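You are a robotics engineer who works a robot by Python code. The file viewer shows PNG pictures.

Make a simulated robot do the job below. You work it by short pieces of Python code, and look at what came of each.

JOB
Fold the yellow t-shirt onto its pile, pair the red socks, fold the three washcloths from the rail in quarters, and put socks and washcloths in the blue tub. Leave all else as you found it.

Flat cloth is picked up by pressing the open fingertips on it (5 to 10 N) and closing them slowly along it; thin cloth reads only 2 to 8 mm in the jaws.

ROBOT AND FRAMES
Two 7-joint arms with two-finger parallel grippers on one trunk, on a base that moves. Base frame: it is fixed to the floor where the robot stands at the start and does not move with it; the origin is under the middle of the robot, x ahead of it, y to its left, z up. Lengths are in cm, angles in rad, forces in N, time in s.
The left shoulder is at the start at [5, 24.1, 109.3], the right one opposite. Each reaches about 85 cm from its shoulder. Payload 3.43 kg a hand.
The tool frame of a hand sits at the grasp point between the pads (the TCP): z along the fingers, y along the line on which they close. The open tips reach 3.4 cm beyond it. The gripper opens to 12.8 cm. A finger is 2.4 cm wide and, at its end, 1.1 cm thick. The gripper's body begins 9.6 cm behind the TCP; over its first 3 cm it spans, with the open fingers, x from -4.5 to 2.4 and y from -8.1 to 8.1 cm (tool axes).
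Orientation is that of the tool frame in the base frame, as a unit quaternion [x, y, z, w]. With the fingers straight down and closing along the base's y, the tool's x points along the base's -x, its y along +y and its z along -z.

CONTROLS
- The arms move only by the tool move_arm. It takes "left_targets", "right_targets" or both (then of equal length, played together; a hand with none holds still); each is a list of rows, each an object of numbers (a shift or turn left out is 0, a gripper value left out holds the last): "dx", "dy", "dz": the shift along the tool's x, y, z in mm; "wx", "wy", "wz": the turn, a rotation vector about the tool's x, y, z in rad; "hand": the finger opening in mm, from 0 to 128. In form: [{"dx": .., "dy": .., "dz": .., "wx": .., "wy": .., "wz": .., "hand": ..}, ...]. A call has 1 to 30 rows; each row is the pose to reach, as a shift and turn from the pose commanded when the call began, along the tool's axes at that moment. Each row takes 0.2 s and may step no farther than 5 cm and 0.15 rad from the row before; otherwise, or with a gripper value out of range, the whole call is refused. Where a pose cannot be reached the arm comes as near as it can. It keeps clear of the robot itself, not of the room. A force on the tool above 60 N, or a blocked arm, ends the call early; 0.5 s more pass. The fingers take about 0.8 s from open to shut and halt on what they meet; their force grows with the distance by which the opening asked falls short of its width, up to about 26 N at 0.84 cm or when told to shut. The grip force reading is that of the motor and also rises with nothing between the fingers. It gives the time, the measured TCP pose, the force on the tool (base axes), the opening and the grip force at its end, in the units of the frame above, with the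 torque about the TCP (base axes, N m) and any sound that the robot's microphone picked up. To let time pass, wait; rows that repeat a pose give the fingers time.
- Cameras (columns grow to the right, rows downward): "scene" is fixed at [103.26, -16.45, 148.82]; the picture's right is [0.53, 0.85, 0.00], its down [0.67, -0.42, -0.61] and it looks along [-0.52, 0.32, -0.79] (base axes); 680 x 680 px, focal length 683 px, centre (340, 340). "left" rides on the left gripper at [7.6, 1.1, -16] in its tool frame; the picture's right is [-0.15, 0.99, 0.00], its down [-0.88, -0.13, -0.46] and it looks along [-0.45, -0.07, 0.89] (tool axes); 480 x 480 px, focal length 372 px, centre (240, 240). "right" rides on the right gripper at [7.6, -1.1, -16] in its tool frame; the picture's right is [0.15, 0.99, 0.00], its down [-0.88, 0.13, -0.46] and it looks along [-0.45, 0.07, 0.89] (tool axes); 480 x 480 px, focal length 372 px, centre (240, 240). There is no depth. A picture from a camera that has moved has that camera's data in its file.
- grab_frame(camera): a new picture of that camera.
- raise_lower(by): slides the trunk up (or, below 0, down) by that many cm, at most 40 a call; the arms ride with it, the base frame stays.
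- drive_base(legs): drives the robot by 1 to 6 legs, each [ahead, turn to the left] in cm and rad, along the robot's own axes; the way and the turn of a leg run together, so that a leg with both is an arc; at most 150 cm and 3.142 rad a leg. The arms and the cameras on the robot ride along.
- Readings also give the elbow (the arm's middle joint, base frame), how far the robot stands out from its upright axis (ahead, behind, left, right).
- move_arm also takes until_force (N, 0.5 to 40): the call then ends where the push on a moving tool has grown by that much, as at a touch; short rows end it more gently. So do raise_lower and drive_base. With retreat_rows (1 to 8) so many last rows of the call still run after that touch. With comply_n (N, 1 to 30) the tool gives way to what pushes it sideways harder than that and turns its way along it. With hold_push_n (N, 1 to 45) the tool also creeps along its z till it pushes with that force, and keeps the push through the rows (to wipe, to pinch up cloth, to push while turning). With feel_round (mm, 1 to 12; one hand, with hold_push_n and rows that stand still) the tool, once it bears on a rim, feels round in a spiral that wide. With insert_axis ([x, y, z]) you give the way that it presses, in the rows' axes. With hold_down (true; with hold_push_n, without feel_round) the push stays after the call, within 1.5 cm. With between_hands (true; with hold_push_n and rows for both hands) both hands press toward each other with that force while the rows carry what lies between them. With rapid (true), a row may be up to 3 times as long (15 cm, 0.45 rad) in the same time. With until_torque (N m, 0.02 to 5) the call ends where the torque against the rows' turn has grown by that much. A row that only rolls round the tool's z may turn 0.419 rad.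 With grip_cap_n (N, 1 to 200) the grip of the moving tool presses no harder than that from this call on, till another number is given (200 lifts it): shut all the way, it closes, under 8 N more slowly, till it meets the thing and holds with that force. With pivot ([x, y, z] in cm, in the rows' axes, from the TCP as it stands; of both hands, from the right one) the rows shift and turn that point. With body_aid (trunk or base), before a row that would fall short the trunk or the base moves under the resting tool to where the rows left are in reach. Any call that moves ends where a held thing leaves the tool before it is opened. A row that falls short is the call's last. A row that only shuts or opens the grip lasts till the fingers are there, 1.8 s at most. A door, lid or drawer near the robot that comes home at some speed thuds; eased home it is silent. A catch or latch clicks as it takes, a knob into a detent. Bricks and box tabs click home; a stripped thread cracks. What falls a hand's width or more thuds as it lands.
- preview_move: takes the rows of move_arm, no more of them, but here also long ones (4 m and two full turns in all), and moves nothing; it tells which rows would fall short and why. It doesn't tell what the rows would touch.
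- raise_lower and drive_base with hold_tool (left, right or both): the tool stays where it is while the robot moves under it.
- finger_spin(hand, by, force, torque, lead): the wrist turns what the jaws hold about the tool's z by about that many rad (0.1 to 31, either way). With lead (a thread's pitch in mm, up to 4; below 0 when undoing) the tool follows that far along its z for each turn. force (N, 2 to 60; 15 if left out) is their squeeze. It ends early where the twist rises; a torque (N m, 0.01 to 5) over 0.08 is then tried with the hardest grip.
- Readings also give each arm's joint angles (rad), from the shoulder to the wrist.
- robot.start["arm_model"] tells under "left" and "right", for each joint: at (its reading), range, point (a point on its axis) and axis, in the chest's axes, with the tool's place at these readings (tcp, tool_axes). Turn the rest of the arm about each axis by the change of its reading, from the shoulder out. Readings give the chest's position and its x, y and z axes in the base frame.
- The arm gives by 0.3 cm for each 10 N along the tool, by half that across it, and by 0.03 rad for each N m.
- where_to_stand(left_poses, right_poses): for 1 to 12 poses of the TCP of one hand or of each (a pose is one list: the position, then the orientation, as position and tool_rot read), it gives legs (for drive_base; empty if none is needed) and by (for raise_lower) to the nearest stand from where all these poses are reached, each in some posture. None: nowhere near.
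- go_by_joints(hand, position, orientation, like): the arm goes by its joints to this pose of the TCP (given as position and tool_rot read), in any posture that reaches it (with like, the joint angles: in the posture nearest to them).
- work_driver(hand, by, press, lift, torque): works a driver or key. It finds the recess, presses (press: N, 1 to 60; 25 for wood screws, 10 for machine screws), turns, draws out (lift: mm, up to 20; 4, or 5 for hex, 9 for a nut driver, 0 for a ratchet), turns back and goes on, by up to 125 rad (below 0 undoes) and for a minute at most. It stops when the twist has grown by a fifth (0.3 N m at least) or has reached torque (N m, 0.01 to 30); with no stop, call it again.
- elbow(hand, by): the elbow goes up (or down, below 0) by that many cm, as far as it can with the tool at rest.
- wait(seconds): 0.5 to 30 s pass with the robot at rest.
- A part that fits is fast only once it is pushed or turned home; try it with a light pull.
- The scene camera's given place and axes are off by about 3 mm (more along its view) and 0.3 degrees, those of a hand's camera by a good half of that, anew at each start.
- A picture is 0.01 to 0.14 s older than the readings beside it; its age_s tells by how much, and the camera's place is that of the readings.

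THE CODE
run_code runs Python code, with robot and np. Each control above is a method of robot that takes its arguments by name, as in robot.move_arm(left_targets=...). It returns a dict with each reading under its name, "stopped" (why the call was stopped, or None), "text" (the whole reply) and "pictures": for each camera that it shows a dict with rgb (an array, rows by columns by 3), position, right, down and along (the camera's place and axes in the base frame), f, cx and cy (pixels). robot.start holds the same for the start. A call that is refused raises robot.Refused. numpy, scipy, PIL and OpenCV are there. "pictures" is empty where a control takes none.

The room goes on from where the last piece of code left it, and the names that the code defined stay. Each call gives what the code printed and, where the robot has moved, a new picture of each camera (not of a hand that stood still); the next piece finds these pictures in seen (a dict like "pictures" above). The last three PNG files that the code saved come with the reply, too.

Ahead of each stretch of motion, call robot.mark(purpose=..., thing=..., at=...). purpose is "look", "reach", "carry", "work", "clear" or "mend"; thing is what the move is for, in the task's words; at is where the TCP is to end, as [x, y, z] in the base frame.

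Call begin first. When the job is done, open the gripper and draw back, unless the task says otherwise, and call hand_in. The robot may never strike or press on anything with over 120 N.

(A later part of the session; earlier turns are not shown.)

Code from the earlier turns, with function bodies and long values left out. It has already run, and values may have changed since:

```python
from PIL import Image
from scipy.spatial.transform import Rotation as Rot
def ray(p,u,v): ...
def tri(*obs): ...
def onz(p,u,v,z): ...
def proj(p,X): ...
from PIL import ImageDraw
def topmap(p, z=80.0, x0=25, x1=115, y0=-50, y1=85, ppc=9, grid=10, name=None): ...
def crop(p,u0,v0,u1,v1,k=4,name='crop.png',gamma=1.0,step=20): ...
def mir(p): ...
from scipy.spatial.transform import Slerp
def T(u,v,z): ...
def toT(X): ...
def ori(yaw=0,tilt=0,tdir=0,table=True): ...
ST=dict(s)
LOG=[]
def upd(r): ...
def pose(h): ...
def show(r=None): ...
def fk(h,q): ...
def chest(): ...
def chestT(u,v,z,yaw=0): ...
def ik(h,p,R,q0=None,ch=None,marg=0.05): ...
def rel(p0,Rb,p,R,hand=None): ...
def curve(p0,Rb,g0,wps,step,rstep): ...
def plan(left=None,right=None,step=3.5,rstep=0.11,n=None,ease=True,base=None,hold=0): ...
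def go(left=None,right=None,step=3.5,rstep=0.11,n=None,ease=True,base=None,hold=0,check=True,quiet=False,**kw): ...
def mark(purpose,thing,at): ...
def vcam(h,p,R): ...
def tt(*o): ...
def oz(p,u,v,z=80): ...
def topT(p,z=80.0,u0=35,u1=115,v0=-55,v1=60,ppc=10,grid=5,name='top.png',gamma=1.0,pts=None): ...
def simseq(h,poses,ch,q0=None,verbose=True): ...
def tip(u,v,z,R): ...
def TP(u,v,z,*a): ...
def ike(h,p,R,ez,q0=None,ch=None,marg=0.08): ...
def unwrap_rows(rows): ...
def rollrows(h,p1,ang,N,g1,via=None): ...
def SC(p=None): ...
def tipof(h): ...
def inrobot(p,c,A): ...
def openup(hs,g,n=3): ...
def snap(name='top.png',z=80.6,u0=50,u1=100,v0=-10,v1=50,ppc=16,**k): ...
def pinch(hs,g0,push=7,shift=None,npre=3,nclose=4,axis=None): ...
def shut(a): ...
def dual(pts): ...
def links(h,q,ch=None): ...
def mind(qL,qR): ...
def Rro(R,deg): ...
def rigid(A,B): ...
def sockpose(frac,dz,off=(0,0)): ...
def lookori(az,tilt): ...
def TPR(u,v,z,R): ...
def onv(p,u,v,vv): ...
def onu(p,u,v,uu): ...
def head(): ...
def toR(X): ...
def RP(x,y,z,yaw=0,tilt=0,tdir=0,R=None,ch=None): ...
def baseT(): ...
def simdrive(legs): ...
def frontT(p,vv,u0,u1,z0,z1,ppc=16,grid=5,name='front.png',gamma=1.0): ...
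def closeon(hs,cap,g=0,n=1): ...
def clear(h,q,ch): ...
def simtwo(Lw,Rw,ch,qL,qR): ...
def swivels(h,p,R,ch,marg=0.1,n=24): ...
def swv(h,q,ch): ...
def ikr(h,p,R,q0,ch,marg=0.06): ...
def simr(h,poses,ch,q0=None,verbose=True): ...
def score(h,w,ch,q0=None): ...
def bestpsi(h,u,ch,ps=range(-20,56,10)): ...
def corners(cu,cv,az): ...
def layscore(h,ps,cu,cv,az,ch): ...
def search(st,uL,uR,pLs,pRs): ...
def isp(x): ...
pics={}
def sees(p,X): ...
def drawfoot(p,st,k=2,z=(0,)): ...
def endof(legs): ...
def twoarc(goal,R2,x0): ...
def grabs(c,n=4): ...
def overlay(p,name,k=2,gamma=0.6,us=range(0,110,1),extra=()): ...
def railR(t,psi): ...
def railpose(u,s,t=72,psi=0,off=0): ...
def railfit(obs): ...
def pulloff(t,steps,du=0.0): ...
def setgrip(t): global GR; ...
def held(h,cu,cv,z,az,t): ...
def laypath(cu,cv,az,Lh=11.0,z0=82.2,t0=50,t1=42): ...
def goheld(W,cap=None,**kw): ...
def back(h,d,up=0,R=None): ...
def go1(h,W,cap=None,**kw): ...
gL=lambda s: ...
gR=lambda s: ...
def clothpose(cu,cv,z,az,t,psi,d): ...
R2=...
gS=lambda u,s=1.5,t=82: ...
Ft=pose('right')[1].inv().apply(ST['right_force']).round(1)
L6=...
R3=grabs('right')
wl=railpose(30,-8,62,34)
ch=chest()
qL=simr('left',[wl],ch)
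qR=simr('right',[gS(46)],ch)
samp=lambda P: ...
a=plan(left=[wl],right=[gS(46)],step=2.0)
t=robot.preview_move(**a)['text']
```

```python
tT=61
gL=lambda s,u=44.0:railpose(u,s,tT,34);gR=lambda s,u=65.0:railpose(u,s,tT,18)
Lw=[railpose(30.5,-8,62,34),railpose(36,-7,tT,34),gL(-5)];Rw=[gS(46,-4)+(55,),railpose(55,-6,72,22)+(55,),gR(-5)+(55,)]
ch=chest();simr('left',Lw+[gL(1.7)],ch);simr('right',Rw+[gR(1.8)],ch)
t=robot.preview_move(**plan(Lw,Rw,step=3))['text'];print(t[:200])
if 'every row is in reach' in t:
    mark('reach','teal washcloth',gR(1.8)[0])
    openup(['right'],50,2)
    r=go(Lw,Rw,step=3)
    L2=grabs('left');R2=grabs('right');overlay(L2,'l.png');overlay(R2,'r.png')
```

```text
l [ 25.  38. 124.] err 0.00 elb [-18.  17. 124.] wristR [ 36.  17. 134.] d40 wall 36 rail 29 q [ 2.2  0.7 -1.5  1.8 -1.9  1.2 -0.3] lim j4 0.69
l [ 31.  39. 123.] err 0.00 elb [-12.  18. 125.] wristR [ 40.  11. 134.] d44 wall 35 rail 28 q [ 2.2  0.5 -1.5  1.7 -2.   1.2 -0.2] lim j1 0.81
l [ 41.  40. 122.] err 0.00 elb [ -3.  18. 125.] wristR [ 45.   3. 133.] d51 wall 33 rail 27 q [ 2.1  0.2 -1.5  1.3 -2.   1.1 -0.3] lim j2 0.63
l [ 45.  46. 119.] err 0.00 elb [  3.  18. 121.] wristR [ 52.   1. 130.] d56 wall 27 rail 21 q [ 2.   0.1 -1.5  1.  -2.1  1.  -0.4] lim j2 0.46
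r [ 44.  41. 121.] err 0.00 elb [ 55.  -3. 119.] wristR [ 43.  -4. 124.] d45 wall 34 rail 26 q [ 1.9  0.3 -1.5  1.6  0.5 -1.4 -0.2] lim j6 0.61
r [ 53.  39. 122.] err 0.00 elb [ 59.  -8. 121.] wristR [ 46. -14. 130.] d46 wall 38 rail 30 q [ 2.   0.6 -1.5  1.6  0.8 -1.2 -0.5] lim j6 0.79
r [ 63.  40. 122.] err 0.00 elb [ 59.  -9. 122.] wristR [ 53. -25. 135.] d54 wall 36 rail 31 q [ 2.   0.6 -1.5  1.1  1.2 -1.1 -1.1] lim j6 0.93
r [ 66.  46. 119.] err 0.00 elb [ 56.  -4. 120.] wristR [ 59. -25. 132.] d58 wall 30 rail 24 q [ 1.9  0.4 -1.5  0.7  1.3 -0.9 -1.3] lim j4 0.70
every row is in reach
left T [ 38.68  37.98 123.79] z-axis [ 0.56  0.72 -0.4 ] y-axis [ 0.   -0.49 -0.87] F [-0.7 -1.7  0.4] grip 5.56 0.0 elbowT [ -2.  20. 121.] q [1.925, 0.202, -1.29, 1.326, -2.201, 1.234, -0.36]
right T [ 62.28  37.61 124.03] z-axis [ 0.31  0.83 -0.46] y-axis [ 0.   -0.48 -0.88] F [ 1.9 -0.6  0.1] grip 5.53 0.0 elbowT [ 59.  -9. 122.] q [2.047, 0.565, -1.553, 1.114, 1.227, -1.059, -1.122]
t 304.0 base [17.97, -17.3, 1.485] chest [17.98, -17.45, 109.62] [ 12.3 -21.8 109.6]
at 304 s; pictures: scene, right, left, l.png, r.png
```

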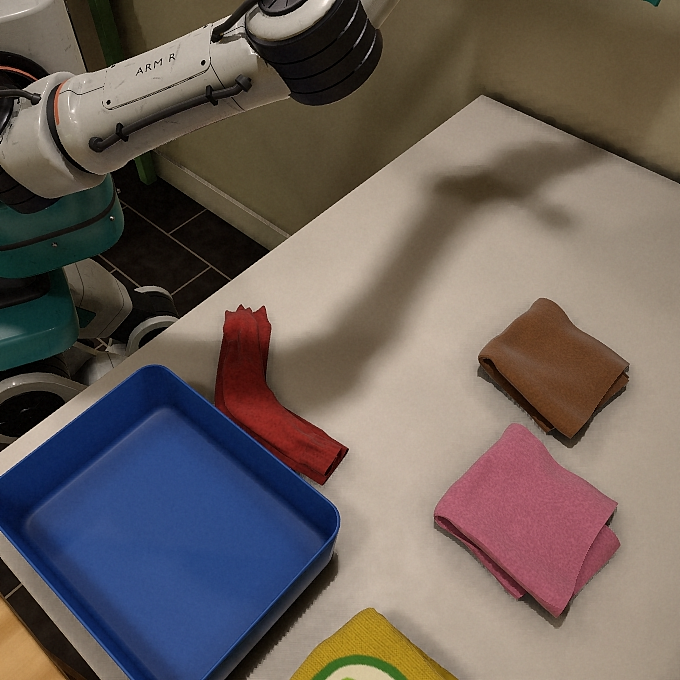

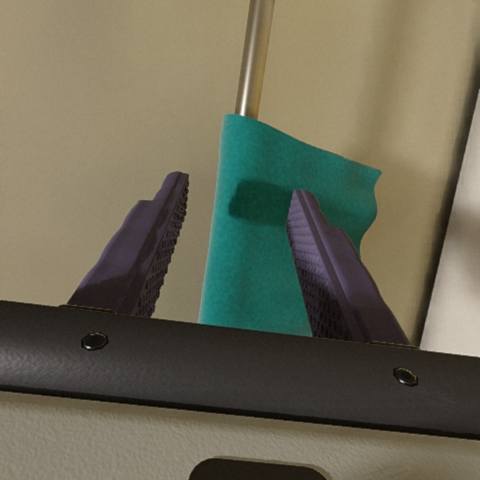

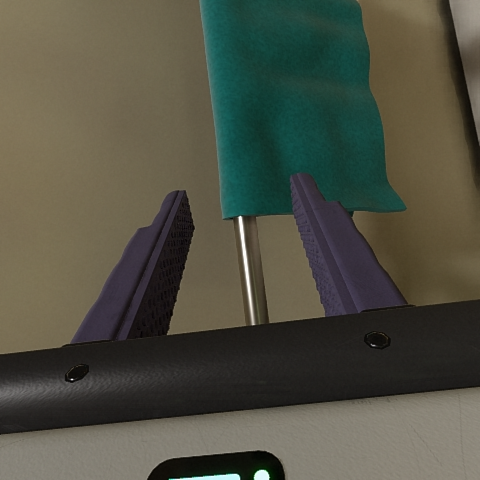

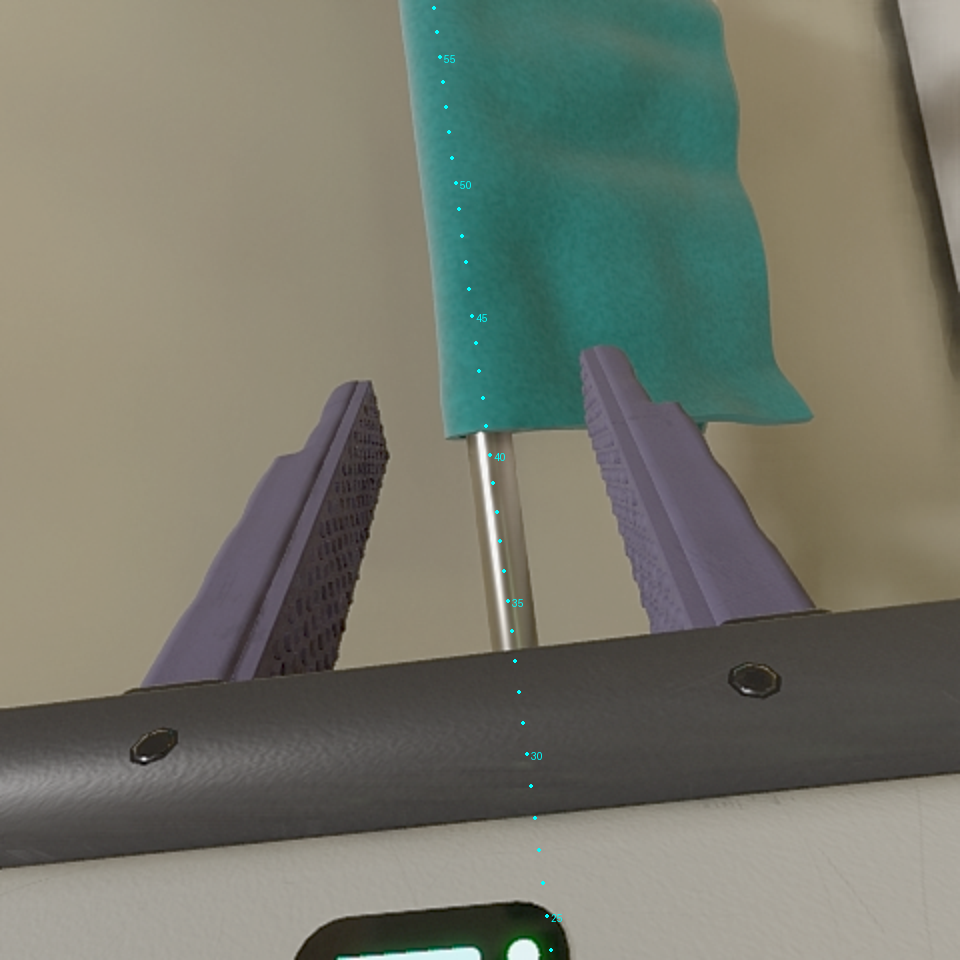

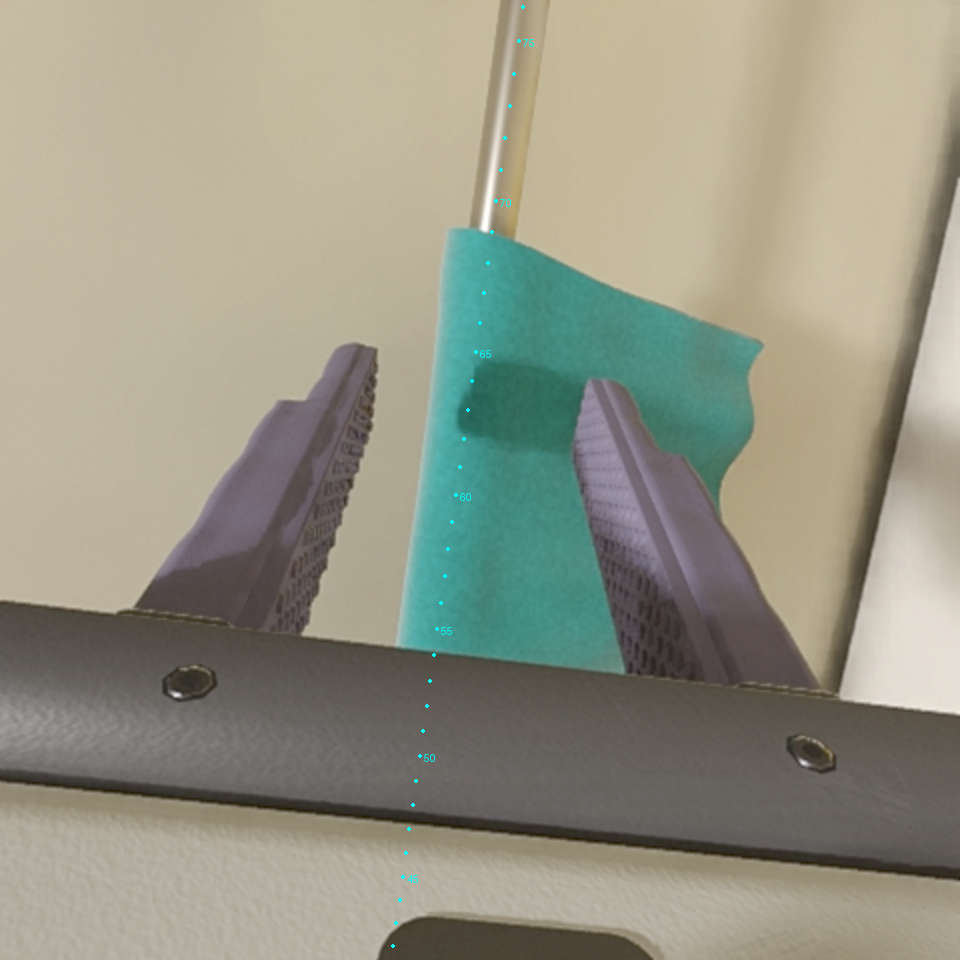

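```python
S=grabs('scene');print('far corner',tt((R2,381,172),(SC(S),657,5)),'near',onv(L2,406,209,43.2))
gL=lambda s:railpose(43.8,s,tT,34);gR=lambda s:railpose(65.0,s,tT,18)
mark('reach','teal washcloth',gR(1.8)[0])
r=go(left=[gL(-2.5),gL(1.7)],right=[gR(-2.5),gR(1.8)],step=1.9,quiet=True)
r=closeon(['left','right'],9)
Ft={h:pose(h)[1].inv().apply(ST[h+'_force']).round(1) for h in('left','right')};print(Ft)
if all(1.8<ST[h+'_grip_width']<2.45 and abs(Ft[h][1])<6 for h in Ft):
    mark('carry','teal washcloth',gR(-2.5)[0])
    r=pulloff(tT,[0.4,0.5,0.5,0.4,0.3,0.3,0.3,0.3,0.3,0.4,0.5])
```

```text
far corner (array([ 67. ,  42.8, 108. ]), array([0.02, 0.02])) near [ 40.6  43.2 106.2]
left T [ 43.09  43.94 120.66] z-axis [ 0.56  0.72 -0.4 ] y-axis [ 0.   -0.48 -0.87] F [ 0.7 -2.   2.3] grip 2.17 7.1 elbowT [  3.  19. 119.] q [1.861, 0.047, -1.326, 0.974, -2.22, 1.037, -0.497]
right T [ 64.53  43.64 120.79] z-axis [ 0.31  0.83 -0.46] y-axis [ 0.   -0.48 -0.88] F [3.1 1.6 3.3] grip 2.2 7.2 elbowT [ 56.  -4. 121.] q [1.951, 0.377, -1.555, 0.737, 1.281, -0.913, -1.302]
t 309.3 base [17.97, -17.3, 1.485] chest [17.98, -17.45, 109.61] [ 12.3 -21.8 109.6]
{'left': array([ 2.2, -1.1, -2. ]), 'right': array([ 3. , -3.7,  0.8])}
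left T [ 43.13  40.25 122.59] z-axis [ 0.56  0.72 -0.41] y-axis [-0.   -0.49 -0.87] F [ 1.2 -1.6  0.1] grip 0.66 9.5 elbowT [  3.  19. 120.] q [1.908, 0.054, -1.314, 1.077, -2.213, 1.134, -0.429]
right T [ 64.54  40.01 122.74] z-axis [ 0.31  0.83 -0.46] y-axis [ 0.   -0.48 -0.88] F [1.5 0.5 0.3] grip 0.63 12.6 elbowT [ 58.  -7. 121.] q [2.004, 0.503, -1.55, 0.946, 1.251, -0.995, -1.222]
t 312.2 base [17.97, -17.3, 1.485] chest [17.98, -17.43, 109.6] [ 12.3 -21.8 109.6]
at 312 s; pictures: scene, right, left
```

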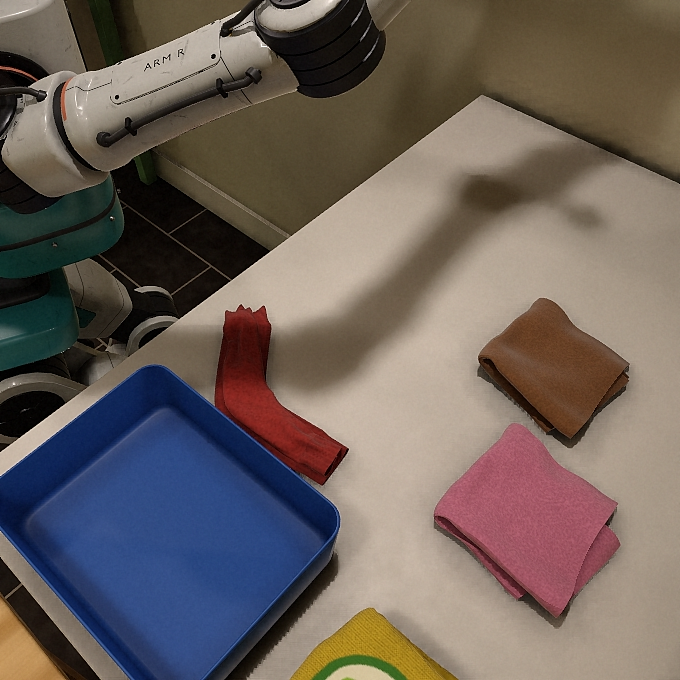

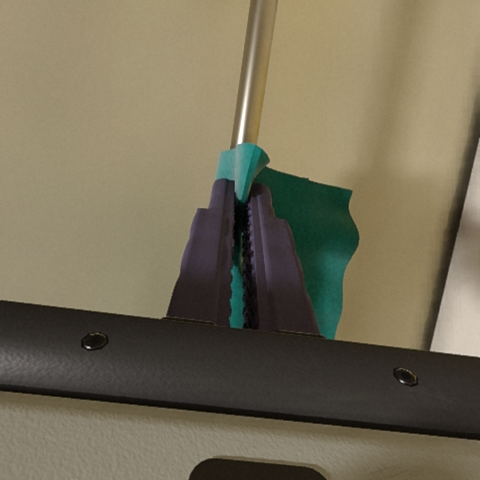

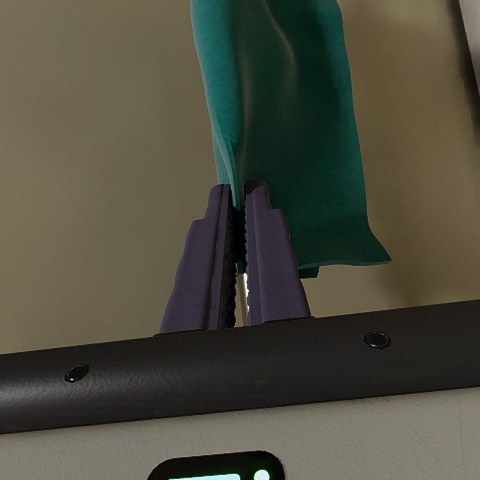

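```python
c=setgrip(tT)
az=65;f=np.array([np.cos(np.radians(az)),np.sin(np.radians(az))]);c0=np.array([56.8,22.0])+f*14.5
W1=[(c[0]+0.3,c[1]-5,c[2]+2,90,61),(c[0]+1.5,c[1]-10.5,c[2]+1.2,88,61),(60,32.5,107,76,55),(*c0,94,az,50)]
W2=[(*(c0-f*x),z,az,50) for x,z in [(0.9,90.7),(3.5,88.6),(7.5,86.8),(11.5,84.5),(14.5,82.5)]]
mark('carry','teal washcloth',held('right',*W2[-1])[0])
r=goheld(W1+W2,cap=200,step=2.6)
R5=grabs('right');S=grabs('scene')
topT(SC(S),z=80.6,u0=38,u1=82,v0=2,v1=46,ppc=20,name='t.png',gamma=0.7)
```

```text
left T [44.83 25.31 84.37] z-axis [ 0.77  0.34 -0.54] y-axis [-0.27 -0.58 -0.76] F [ 0.1 -1.2  0.6] grip 0.66 9.1 elbowT [-3. 20. 97.] q [1.148, 0.25, -1.461, 1.614, -2.662, 0.784, -0.288]
right T [64.13 15.78 84.63] z-axis [ 0.59  0.53 -0.61] y-axis [-0.27 -0.58 -0.77] F [0.6 0.2 0.1] grip 0.59 12.9 elbowT [ 67. -20. 109.] q [1.573, 1.049, -1.948, 2.094, 0.429, -1.356, -0.016]
t 318.0 base [17.97, -17.3, 1.485] chest [17.98, -17.44, 109.56] [ 12.3 -21.8 109.6]
at 318 s; pictures: scene, right, left, t.png
```

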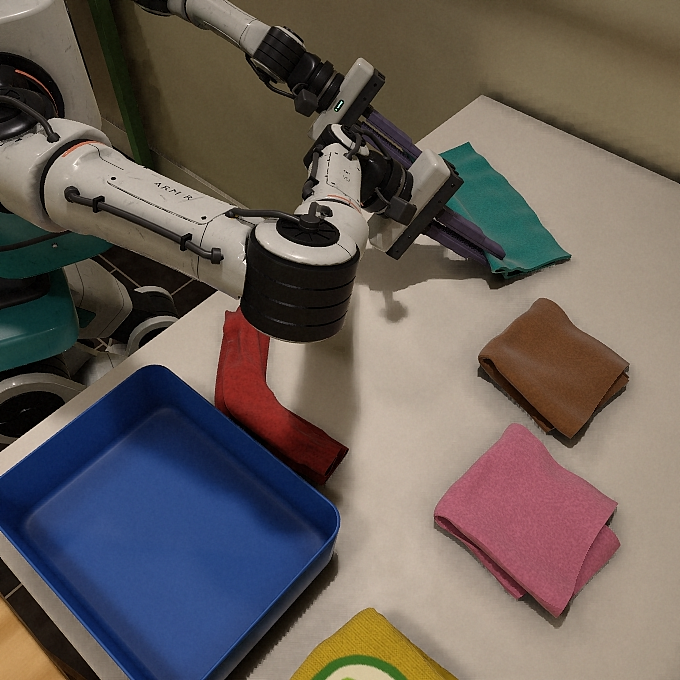

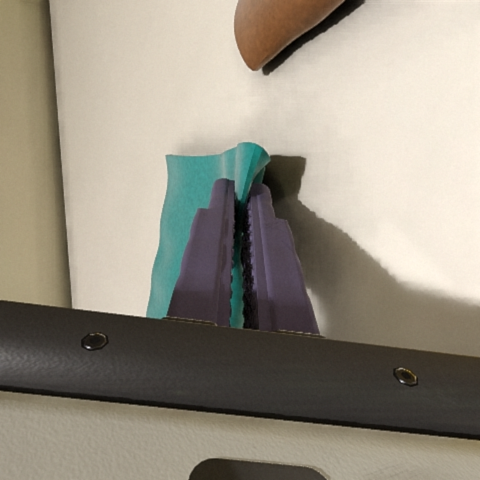

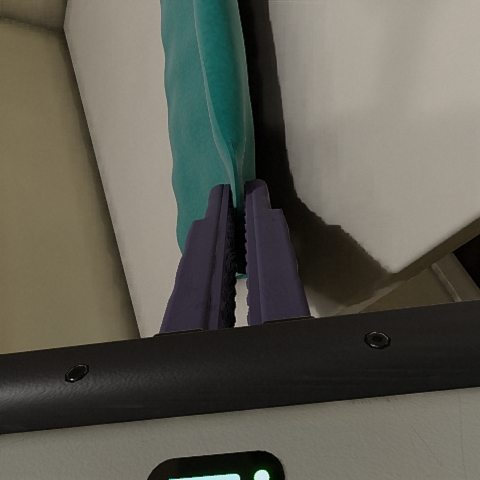

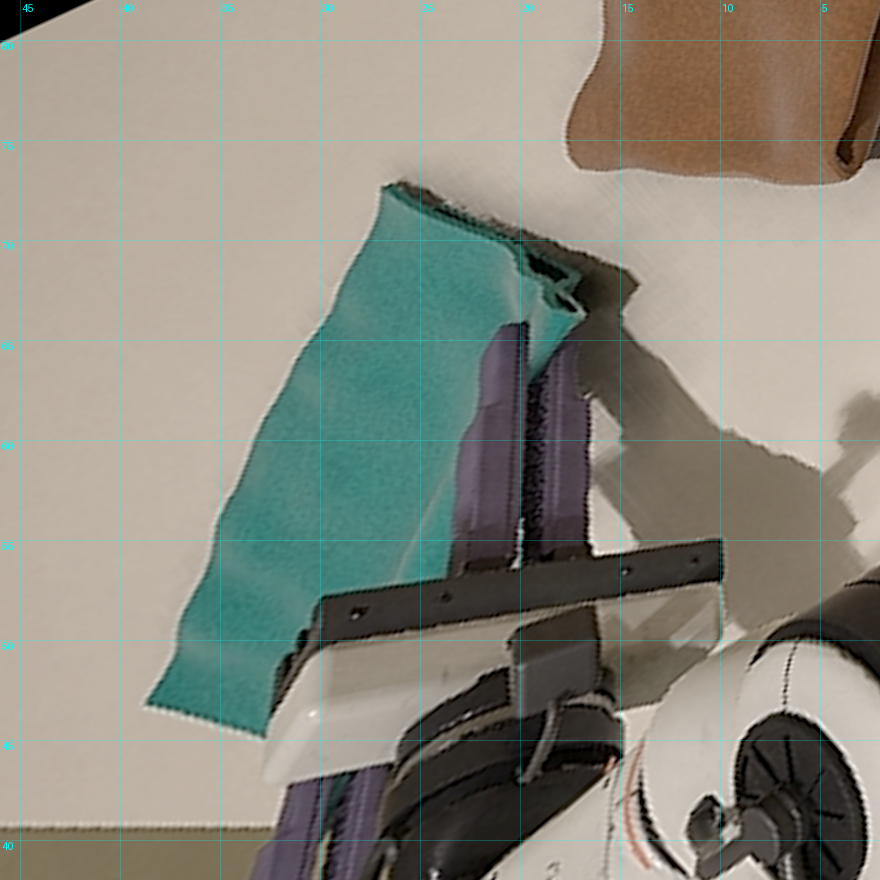

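```python
pics2={k:p for k,p in pics.items() if not k.startswith('v')}
for X in [(60,-62,85),(70,-70,95),(50,-75,90),(85,-62,90)]:
    print(X,[k for k,p in pics2.items() if sees(p,T(*X))])
print([(i,toT(r['right_elbow']).round(0).tolist()) for i,r in enumerate(LOG) if 'right_elbow' in r and toT(r['right_elbow'])[1]<-50 and toT(r['right_elbow'])[0]>0])
```

```text
(60, -62, 85) ['SM', 'L1', 'L2']
(70, -70, 95) ['L1', 'L2']
(50, -75, 90) ['L2']
(85, -62, 90) ['L1', 'L2', 'L3']
[(1, [19.0, -54.0, 127.0]), (35, [55.0, -53.0, 115.0]), (36, [48.0, -61.0, 109.0]), (37, [52.0, -57.0, 116.0]), (46, [31.0, -64.0, 113.0]), (47, [35.0, -61.0, 100.0]), (48, [3.0, -62.0, 100.0])]
at 318 s; pictures: none, as the robot has not moved
```

```python
for i,k in enumerate(['L1','L2','L3']):
    p=pics2[k];print(k,toT(p['position']).round(0),toT(p['along']).round(2))
    I=Image.fromarray(((p['rgb']/255.)**0.6*255).astype(np.uint8)).resize((960,960),Image.BICUBIC);d=ImageDraw.Draw(I)
    for u in range(40,111,10):
        for v in range(-100,-49,10):
            X=T(u,v,77)
            if (X-p['position'])@p['along']>5: x,y=proj(p,X)*2;d.ellipse([x-2,y-2,x+2,y+2],fill='cyan');d.text((x+3,y),'%d,%d'%(u,v),fill='cyan')
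    I.save('f%d.png'%i)
```

```text
L1 [ 35. -27. 130.] [ 0.74 -0.42 -0.52]
L2 [ 42. -43. 129.] [ 0.6  -0.61 -0.52]
L3 [ 61. -26. 129.] [ 0.83 -0.2  -0.52]
at 318 s; pictures: f0.png, f1.png, f2.png
```

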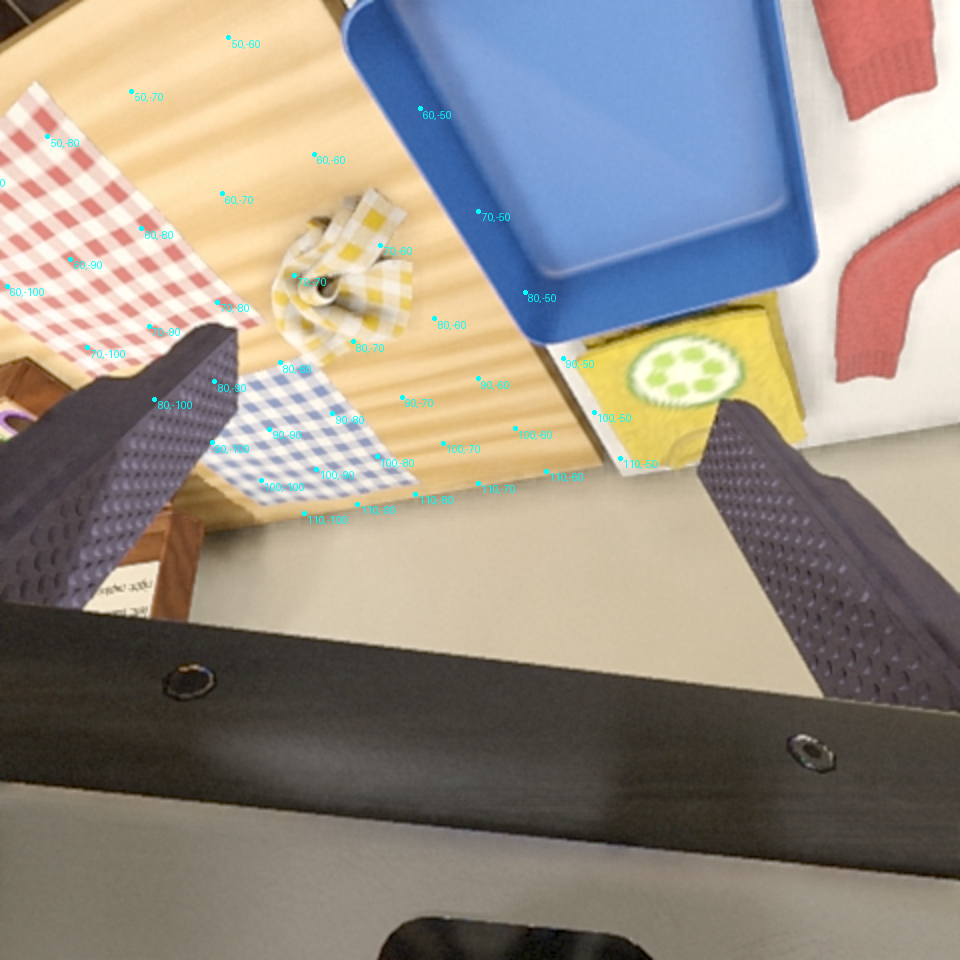

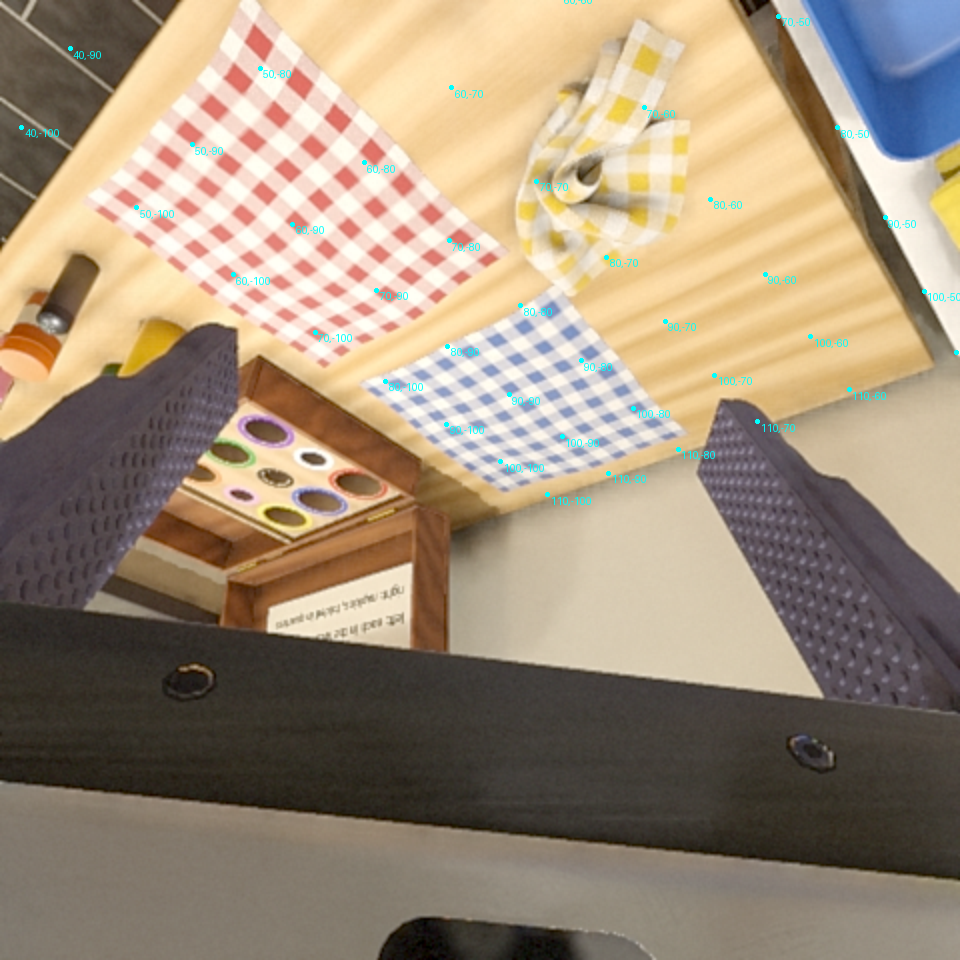

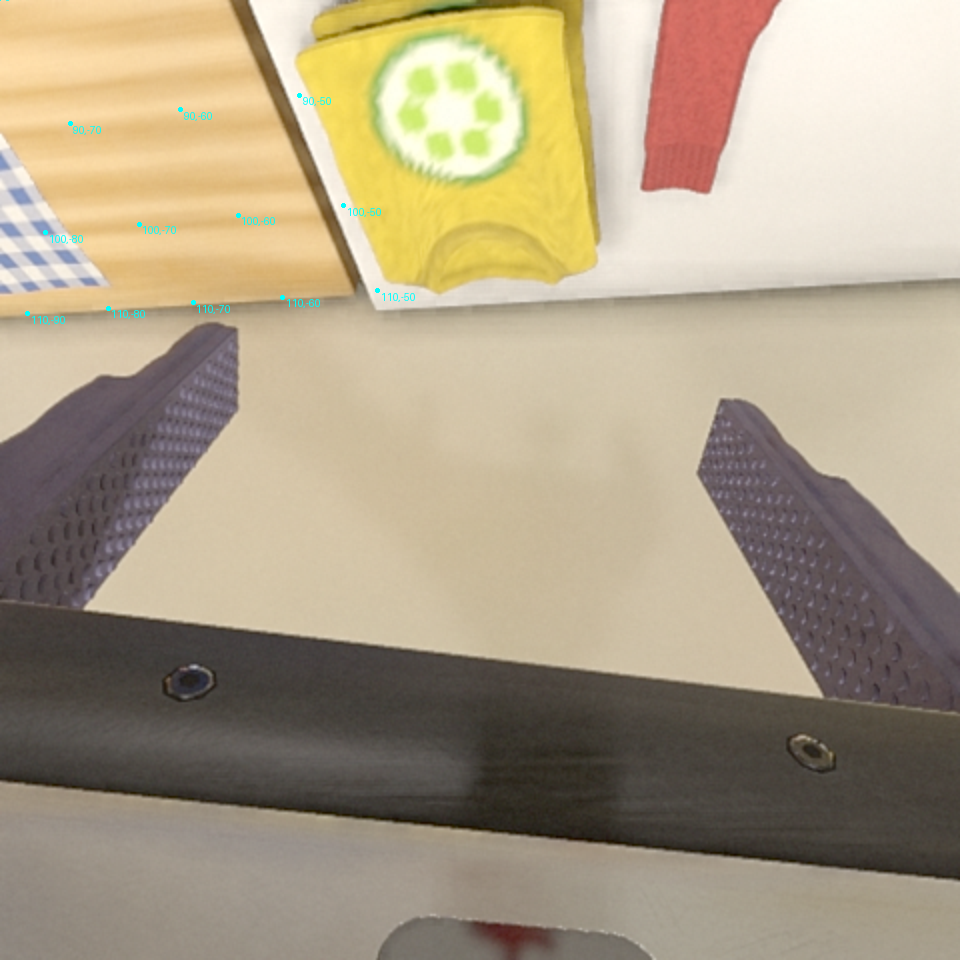

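```python
D=(18,-18.6,109.6,-10);chD=chestT(*D)
print('teal/socks, right')
q=simr('right',[TP(56,-19,101,0,30,90),TP(56,-25,96,0,35,90),TP(56,-33,90,0,35,90),TP(56,-39,83,0,35,90),TP(56,-43,90,0,35,90),TP(55.5,-19.7,88,66),TP(55.5,-19.7,81,66),TP(55,-19,99,10,20,90)],chD,np.array([1.8,0.3,-1.5,1.8,1.3,-1.5,0.5]))
print('left')
q=simr('left',[RP(44,24,93,100,10,10,ch=chD),TP(75,9,87,90,10,0),TP(75,9,81,90,10,0),TP(77,5,99,90,15,0),TP(81,-36,99,90,38,0),TP(72,-36,93,90,42,0),TP(64,-36,83.3,90,42,0),TP(61,-36,90,90,38,0),TP(83,-10,88,90,10,0),TP(83,-10,81,90,10,0),TP(83,-12,99,90,15,0)],chD,np.array([1.6,0.8,-1.5,1.7,-1.6,1.6,-0.5]))
```

```text
teal/socks, right
r [ 56. -19. 101.] err 0.00 elb [ 43. -59. 120.] wristR [ 40.  -7. 124.] d41 wall 81 rail 72 q [ 1.9  0.4 -1.5  1.8  2.1 -1.2  1.2] lim j5 0.73
r [ 56. -25.  96.] err 0.00 elb [ 40. -66. 114.] wristR [ 41. -15. 118.] d38 wall 91 rail 81 q [ 1.8  0.7 -1.5  1.9  2.1 -1.2  1. ] lim j4 0.60
r [ 56. -33.  90.] err 0.00 elb [ 35. -70. 110.] wristR [ 43. -23. 112.] d38 wall 97 rail 89 q [ 1.6  0.9 -1.5  1.9  2.  -1.2  0.8] lim j4 0.57
r [ 56. -39.  83.] err 0.00 elb [ 31. -72. 107.] wristR [ 44. -29. 105.] d39 wall 97 rail 89 q [ 1.4  1.  -1.5  1.9  2.  -1.2  0.5] lim j4 0.63
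r [ 56. -43.  90.] err 0.00 elb [ 29. -72. 110.] wristR [ 44. -33. 112.] d40 wall 97 rail 89 q [ 1.6  1.1 -1.5  1.8  2.1 -1.3  0.5] lim j4 0.68
r [ 56. -20.  88.] err 0.00 elb [ 49. -49. 113.] wristR [ 37.   5. 115.] d44 wall 74 rail 65 q [ 1.7  0.1 -1.5  1.7  1.7 -1.6  0.3] lim j6 0.39
r [ 56. -20.  81.] err 0.00 elb [ 49. -49. 107.] wristR [ 37.   5. 108.] d44 wall 74 rail 65 q [ 1.5  0.1 -1.5  1.7  1.5 -1.6  0.3] lim j6 0.39
r [ 55. -19.  99.] err 0.00 elb [ 45. -56. 121.] wristR [ 38.  -3. 124.] d42 wall 75 rail 67 q [ 1.9  0.3 -1.5  1.8  2.1 -1.3  1.1] lim j6 0.67
left
l [65. -3. 93.] err 0.00 elb [ 50.  25. 114.] wristR [ 39.  23. 120.] d36 wall 29 rail 21 q [ 1.8  1.  -1.5  2.  -1.5  1.7 -0.3] lim j6 0.33
l [75.  9. 87.] err 0.00 elb [ 47.  28. 111.] wristR [ 47.  36. 114.] d44 wall 26 rail 19 q [ 1.6  1.1 -1.5  1.7 -1.7  1.5 -0.8] lim j6 0.47
l [75.  9. 81.] err 0.00 elb [ 47.  28. 108.] wristR [ 47.  36. 108.] d44 wall 26 rail 20 q [ 1.5  1.1 -1.5  1.7 -1.7  1.4 -0.8] lim j6 0.59
l [77.  5. 99.] err 0.00 elb [ 50.  25. 116.] wristR [ 47.  32. 125.] d46 wall 26 rail 20 q [ 1.9  1.  -1.5  1.6 -1.6  1.7 -0.8] lim j6 0.31
l [ 81. -36.  99.] err 0.00 elb [ 55.  -8. 116.] wristR [ 49.  -9. 120.] d56 wall 32 rail 23 q [ 1.8 -0.2 -1.5  1.  -2.   1.5 -0.3] lim j2 0.24
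l [ 72. -36.  93.] err 0.00 elb [ 56.  -6. 111.] wristR [ 38. -11. 113.] d49 wall 50 rail 42 q [ 1.6 -0.1 -1.5  1.4 -2.3  1.7  0.1] lim j2 0.30
l [ 64. -36.  83.] err 0.00 elb [ 55.  -7. 101.] wristR [ 31. -12. 103.] d45 wall 50 rail 42 q [ 1.3 -0.2 -1.5  1.6 -2.6  1.9  0.2] lim j6 0.12
l [ 61. -36.  90.] err 0.00 elb [ 56.  -8. 110.] wristR [ 29. -13. 111.] d44 wall 50 rail 42 q [ 1.6 -0.2 -1.5  1.7 -2.2  1.9  0.3] lim j6 0.12
l [ 83. -10.  88.] err 0.00 elb [ 57.  11. 112.] wristR [ 58.  19. 115.] d53 wall 43 rail 34 q [ 1.6  0.5 -1.5  1.1 -1.7  1.6 -0.7] lim j6 0.45
l [ 83. -10.  81.] err 0.00 elb [ 57.  11. 108.] wristR [ 58.  19. 108.] d53 wall 43 rail 35 q [ 1.5  0.5 -1.5  1.2 -1.8  1.5 -0.7] lim j6 0.55
l [ 83. -12.  99.] err 0.00 elb [ 57.  10. 117.] wristR [ 56.  17. 125.] d54 wall 43 rail 34 q [ 1.8  0.4 -1.5  1.1 -1.6  1.7 -0.7] lim j6 0.35
at 318 s; pictures: none, as the robot has not moved
```

```python
RL=pose('left')[1];RR=pose('right')[1]
hr=TP(57.0,24.5,89,66);sr=Slerp([0,1],Rot.concatenate([RR,hr[1]]))
wl=RP(44,21,94,100,12,10);sl=Slerp([0,1],Rot.concatenate([RL,wl[1]]))
Lw=[back('left',3.2,-0.6)+(26,),TPR(38,26,90,sl(0.3))+(35,),wl+(50,)]
Rw=[back('right',3.2,-0.6)+(26,),TPR(62,16.5,89,sr(0.3))+(35,),hr+(50,)]
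ch=chest();simr('left',Lw,ch);simr('right',Rw,ch)
a=plan(Lw,Rw);t=robot.preview_move(**a)['text'];print(t[:300])
if 'every row is in reach' in t:
    mark('clear','teal washcloth',hr[0])
    openup(['left','right'],24,2)
    r=go(Lw,Rw,step=3.5,rstep=0.12)
    R6=grabs('right');S=grabs('scene')
    A_=topT(SC(S),z=80.8,u0=38,u1=78,v0=6,v1=44,ppc=18,name=None,gamma=0.7);B_=topT(R6,z=80.8,u0=38,u1=78,v0=6,v1=44,ppc=18,name=None,gamma=0.7)
    Image.fromarray(np.hstack([np.array(A_),np.array(B_)])).save('t.png');crop(S,470,220,590,300,8,'b.png',0.6,step=10)
```

```text
l [45. 25. 84.] err 0.00 elb [-6. 21. 99.] wristR [40.  3. 98.] d42 wall 33 rail 33 q [ 1.2  0.3 -1.5  1.7 -2.7  0.8 -0.2] lim j5 0.19
l [38. 26. 90.] err 0.00 elb [ -7.  23. 108.] wristR [ 39.   5. 110.] d39 wall 31 rail 26 q [ 1.5  0.4 -1.5  1.9 -2.2  1.1 -0.1] lim j4 0.63
l [ 9. 27. 94.] err 0.00 elb [-22.  19. 115.] wristR [ 38.  20. 120.] d35 wall 31 rail 24 q [ 1.8  0.9 -1.5  2.  -1.5  1.7 -0.2] lim j6 0.33
r [64. 16. 84.] err 0.00 elb [ 67. -22. 104.] wristR [ 35. -25. 100.] d31 wall 52 rail 47 q [ 1.2  1.1 -1.5  2.2  0.4 -1.5 -0.2] lim j4 0.32
r [62. 17. 89.] err 0.00 elb [ 66. -15. 109.] wristR [ 41. -21. 110.] d36 wall 45 rail 38 q [ 1.5  0.9 -1.5  2.   0.9 -1.7  0.1] lim j6 0.27
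r [57. 24. 89.] err 0.00 elb [ 60.  -5. 112.] wristR [ 59. -25. 116.] d55 wall 30 rail 21 q [ 1.7  0.5 -1.5  1.   1.6 -1.7  0.6] lim j6 0.31
every row is in reach
left T [ 8.74 26.04 97.25] z-axis [ 0.04  0.21 -0.98] y-axis [-0.19 -0.96 -0.22] F [-0.1  0.5 -1.1] grip 4.97 0.1 elbowT [-21.  20. 112.] q [1.635, 0.859, -1.279, 2.047, -1.59, 1.808, -0.229]
right T [56.98 24.44 92.36] z-axis [-0.  0. -1.] y-axis [-0.91  0.41  0.  ] F [-1.2 -0.4  2.1] grip 5.11 0.1 elbowT [ 60.  -5. 111.] q [1.623, 0.524, -1.442, 1.052, 1.534, -1.726, 0.572]
t 327.9 base [17.97, -17.3, 1.485] chest [17.99, -17.44, 109.65] [ 12.3 -21.8 109.6]
at 328 s; pictures: scene, right, left, t.png, b.png
```

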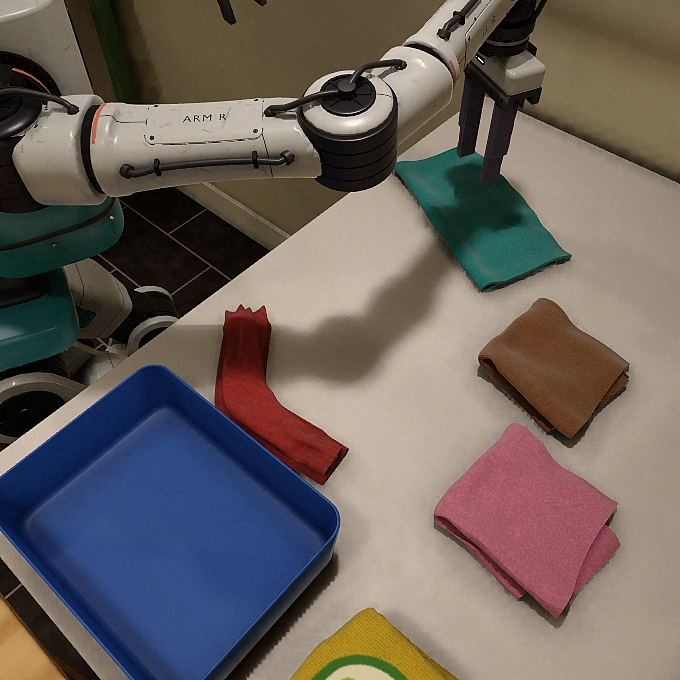

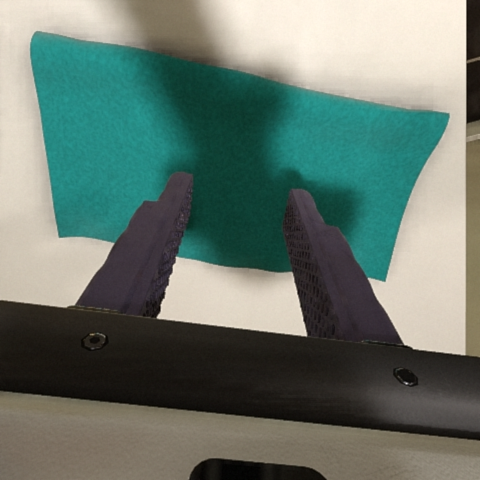

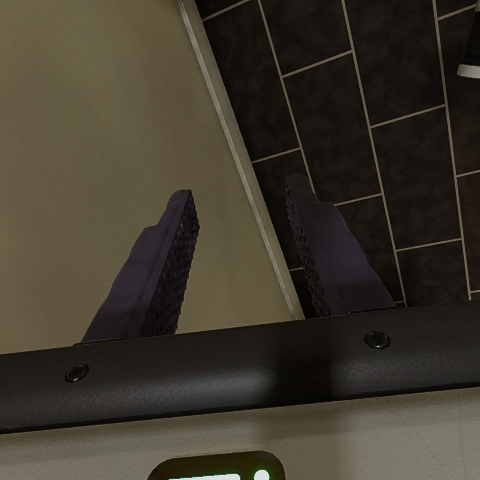

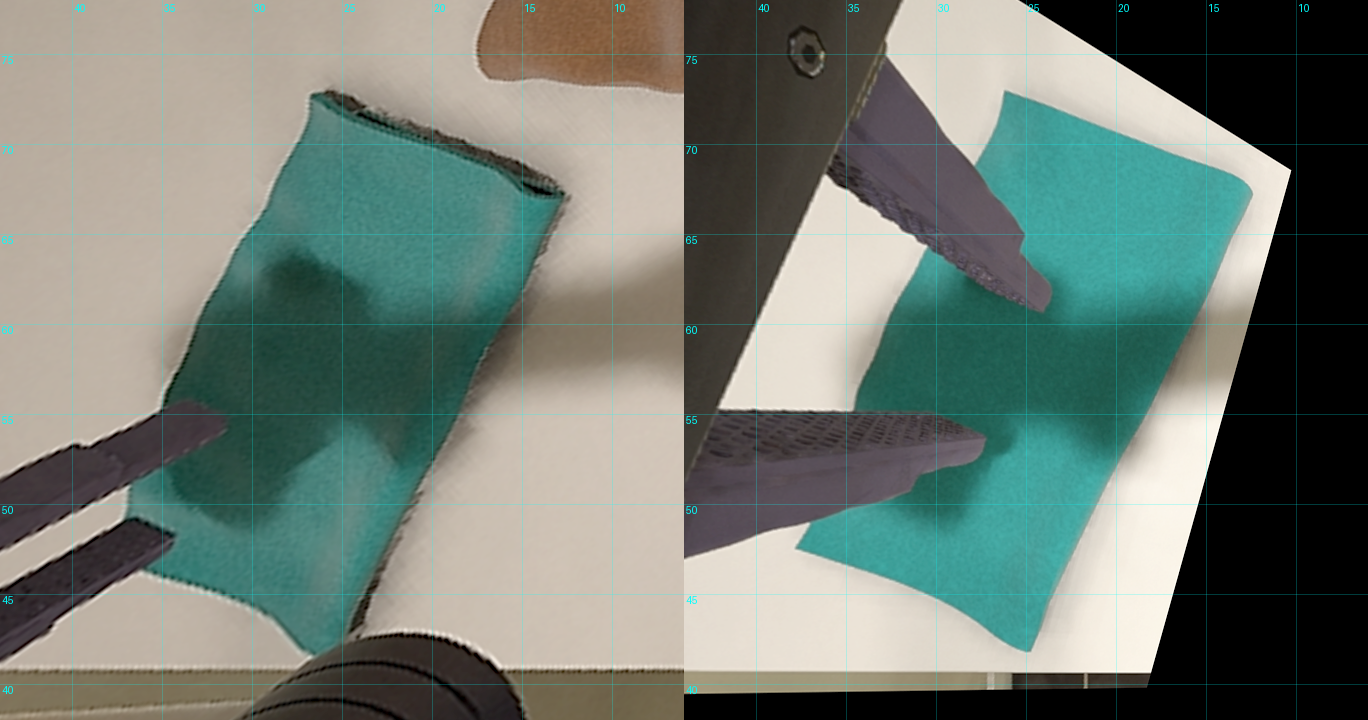

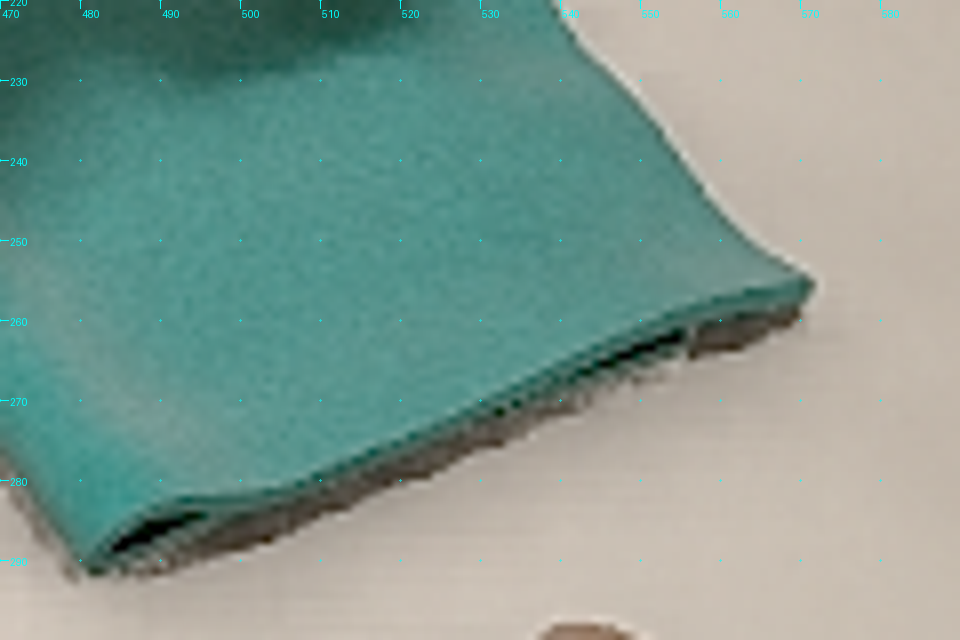

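```python
w=TP(55.95,25.5,81.3,65)
mark('reach','teal washcloth',w[0])
r=go(right=[TP(56.1,25.3,83.5,65)+(52,),w+(52,)],step=2.5,quiet=True)
mark('work','teal washcloth',w[0])
r=pinch(['right'],52,push=8,nclose=5)
legs=[[1.2,-1.0],[5.0,-0.39]];simdrive(legs)
e=endof(legs);chD=chestT(e[0],e[1],109.6,e[2])
tgt=TP(56,-22,102,0,25,90)
def viaBase(w,chF,chT):
    """the pose that, at stand chF, is what w is at stand chT"""
    M=chF[1]@chT[1].T;return chF[0]+M@(w[0]-chT[0]),Rot.from_matrix(M)*w[1]
wn=viaBase(tgt,chest(),chD);print(toT(wn[0]),toR(wn[0]))
W=[TP(55.95,25.5,88,65),TP(54,24.5,97,66,3,160),wn]
qR=simr('right',W,chest());ch=chest();qL=np.array(ST['left_joint angles'])
print('arms',np.linalg.norm(samp(links('left',qL,ch))[:,None]-samp(links('right',qR,ch))[None],axis=2).min(), 'left tip',toR(pose('left')[0]))
```

```text
left T [ 8.73 26.   97.27] z-axis [ 0.04  0.21 -0.98] y-axis [-0.19 -0.96 -0.22] F [-0.   0.6 -1.2] grip 4.97 0.1 elbowT [-21.  20. 112.] q [1.635, 0.857, -1.279, 2.047, -1.59, 1.808, -0.227]
right T [55.99 25.53 84.08] z-axis [ 0.    0.01 -1.  ] y-axis [-0.9   0.43 -0.  ] F [-0.5 -1.5  8.6] grip 1.12 24.0 elbowT [ 59.  -4. 107.] q [1.477, 0.49, -1.454, 1.035, 1.459, -1.587, 0.602]
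t 332.5 base [17.97, -17.3, 1.485] chest [17.96, -17.5, 109.65] [ 12.3 -21.9 109.6]
{'right': array([56.  , 25.55, 80.68])}
[ 13.2 -21.2] 11.2
[ 18.2 -21.2] -11.1
[ 21.30300379  14.95852122 105.16049062] [ 37.65886779   5.05665628 105.1345055 ]
r [56. 26. 88.] err 0.00 elb [ 59.  -4. 112.] wristR [ 60. -23. 115.] d55 wall 29 rail 20 q [ 1.6  0.5 -1.5  1.   1.6 -1.7  0.6] lim j6 0.33
r [54. 24. 97.] err 0.00 elb [ 58.  -5. 116.] wristR [ 59. -23. 124.] d55 wall 29 rail 20 q [ 1.8  0.5 -1.5  1.   1.7 -1.8  0.6] lim j6 0.22
r [ 20.  15. 102.] err 0.00 elb [ 55.  -4. 122.] wristR [ 40.  -5. 127.] d43 wall 32 rail 23 q [ 2.   0.4 -1.5  1.7  2.1 -1.3  1.2] lim j6 0.70
arms 19.26699615474345 left tip [43.326152 20.803048 97.243648]
at 333 s; pictures: scene, right
```

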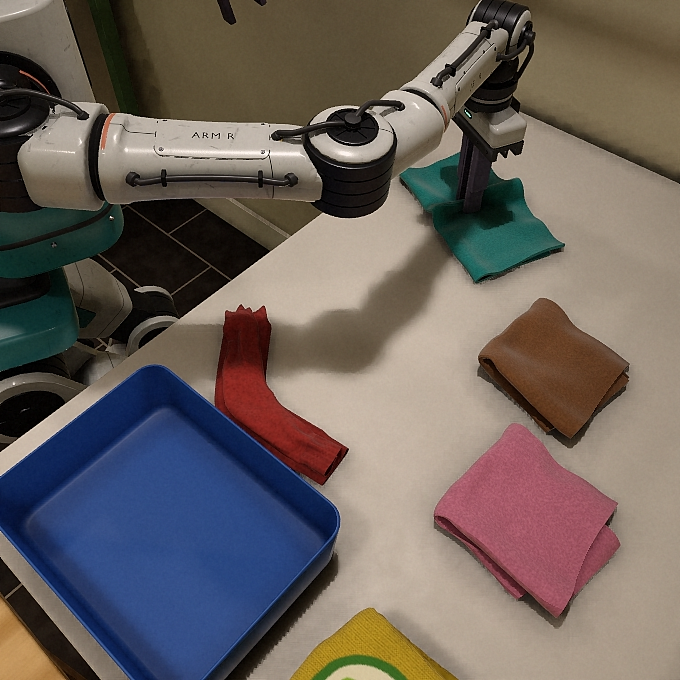

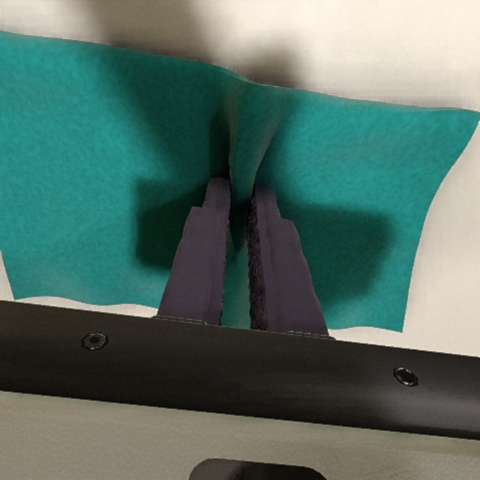

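```python
tgt=TP(56,-20,102,0,27,90);wn=viaBase(tgt,chest(),chD)
W=[TP(55.95,25.5,88,65),TP(53.5,24.5,97,66,3,160),wn];wl=RP(45,29,93,100,12,10)
pl=pose('left');sl=Slerp([0,1],Rot.concatenate([pl[1],wl[1]]))
a=plan([(pl[0]+(wl[0]-pl[0])*x,sl(x)) for x in(0.15,0.4,1)],W,step=3.4)
for x in a['right_targets']: x['hand']=0.0
t=robot.preview_move(**a)['text'];print(t[:200])
if 'every row is in reach' in t:
    mark('work','teal washcloth',wn[0])
    r=upd(robot.move_arm(**a));show(r)
    if ST['right_grip_width']>0.7:
        mark('carry','teal washcloth',tgt[0])
        r=upd(robot.drive_base(legs=legs));show(r);print(baseT(),tipof('right'),tipof('left'))
```

```text
every row is in reach
left T [ 1.63 30.04 96.31] z-axis [ 0.04  0.2  -0.98] y-axis [-0.19 -0.96 -0.2 ] F [-0.6 -1.4 -0.4] grip 4.97 0.1 elbowT [-27.  17. 110.] q [1.59, 1.072, -1.258, 2.004, -1.607, 1.77, -0.485]
right T [ 19.48  15.22 104.85] z-axis [-0.45  0.07 -0.89] y-axis [-0.88  0.16  0.46] F [-0.2  1.6  0.7] grip 1.01 22.6 elbowT [ 54.  -1. 114.] q [1.696, 0.283, -1.19, 1.705, 1.892, -1.506, 1.311]
t 336.5 base [17.98, -17.3, 1.485] chest [17.98, -17.44, 109.54] [ 12.3 -21.8 109.5]
left T [67.43 -1.66 96.27] z-axis [ 0.2  -0.01 -0.98] y-axis [-0.98  0.03 -0.2 ] F [-0.3 -0.6 -0.5] grip 4.97 0.0 elbowT [ 49.  24. 110.] q [1.588, 1.072, -1.257, 2.004, -1.607, 1.77, -0.487]
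right T [ 55.88 -21.76 104.88] z-axis [-0.    0.45 -0.89] y-axis [0.01 0.89 0.45] F [0.3 0.  1.5] grip 0.91 19.7 elbowT [ 46. -58. 114.] q [1.7, 0.276, -1.192, 1.7, 1.892, -1.511, 1.311]
t 340.9 base [23.7, -15.02, 0.083] chest [23.36, -15.08, 109.54] [ 18.1 -21.1 109.5]
(array([ 18.1, -21.1]), np.float64(-11.6)) [ 55.86795882 -20.23034229 101.84215656] [68.11772625 -1.68170989 92.94050032]
at 341 s; pictures: scene, right, left
```

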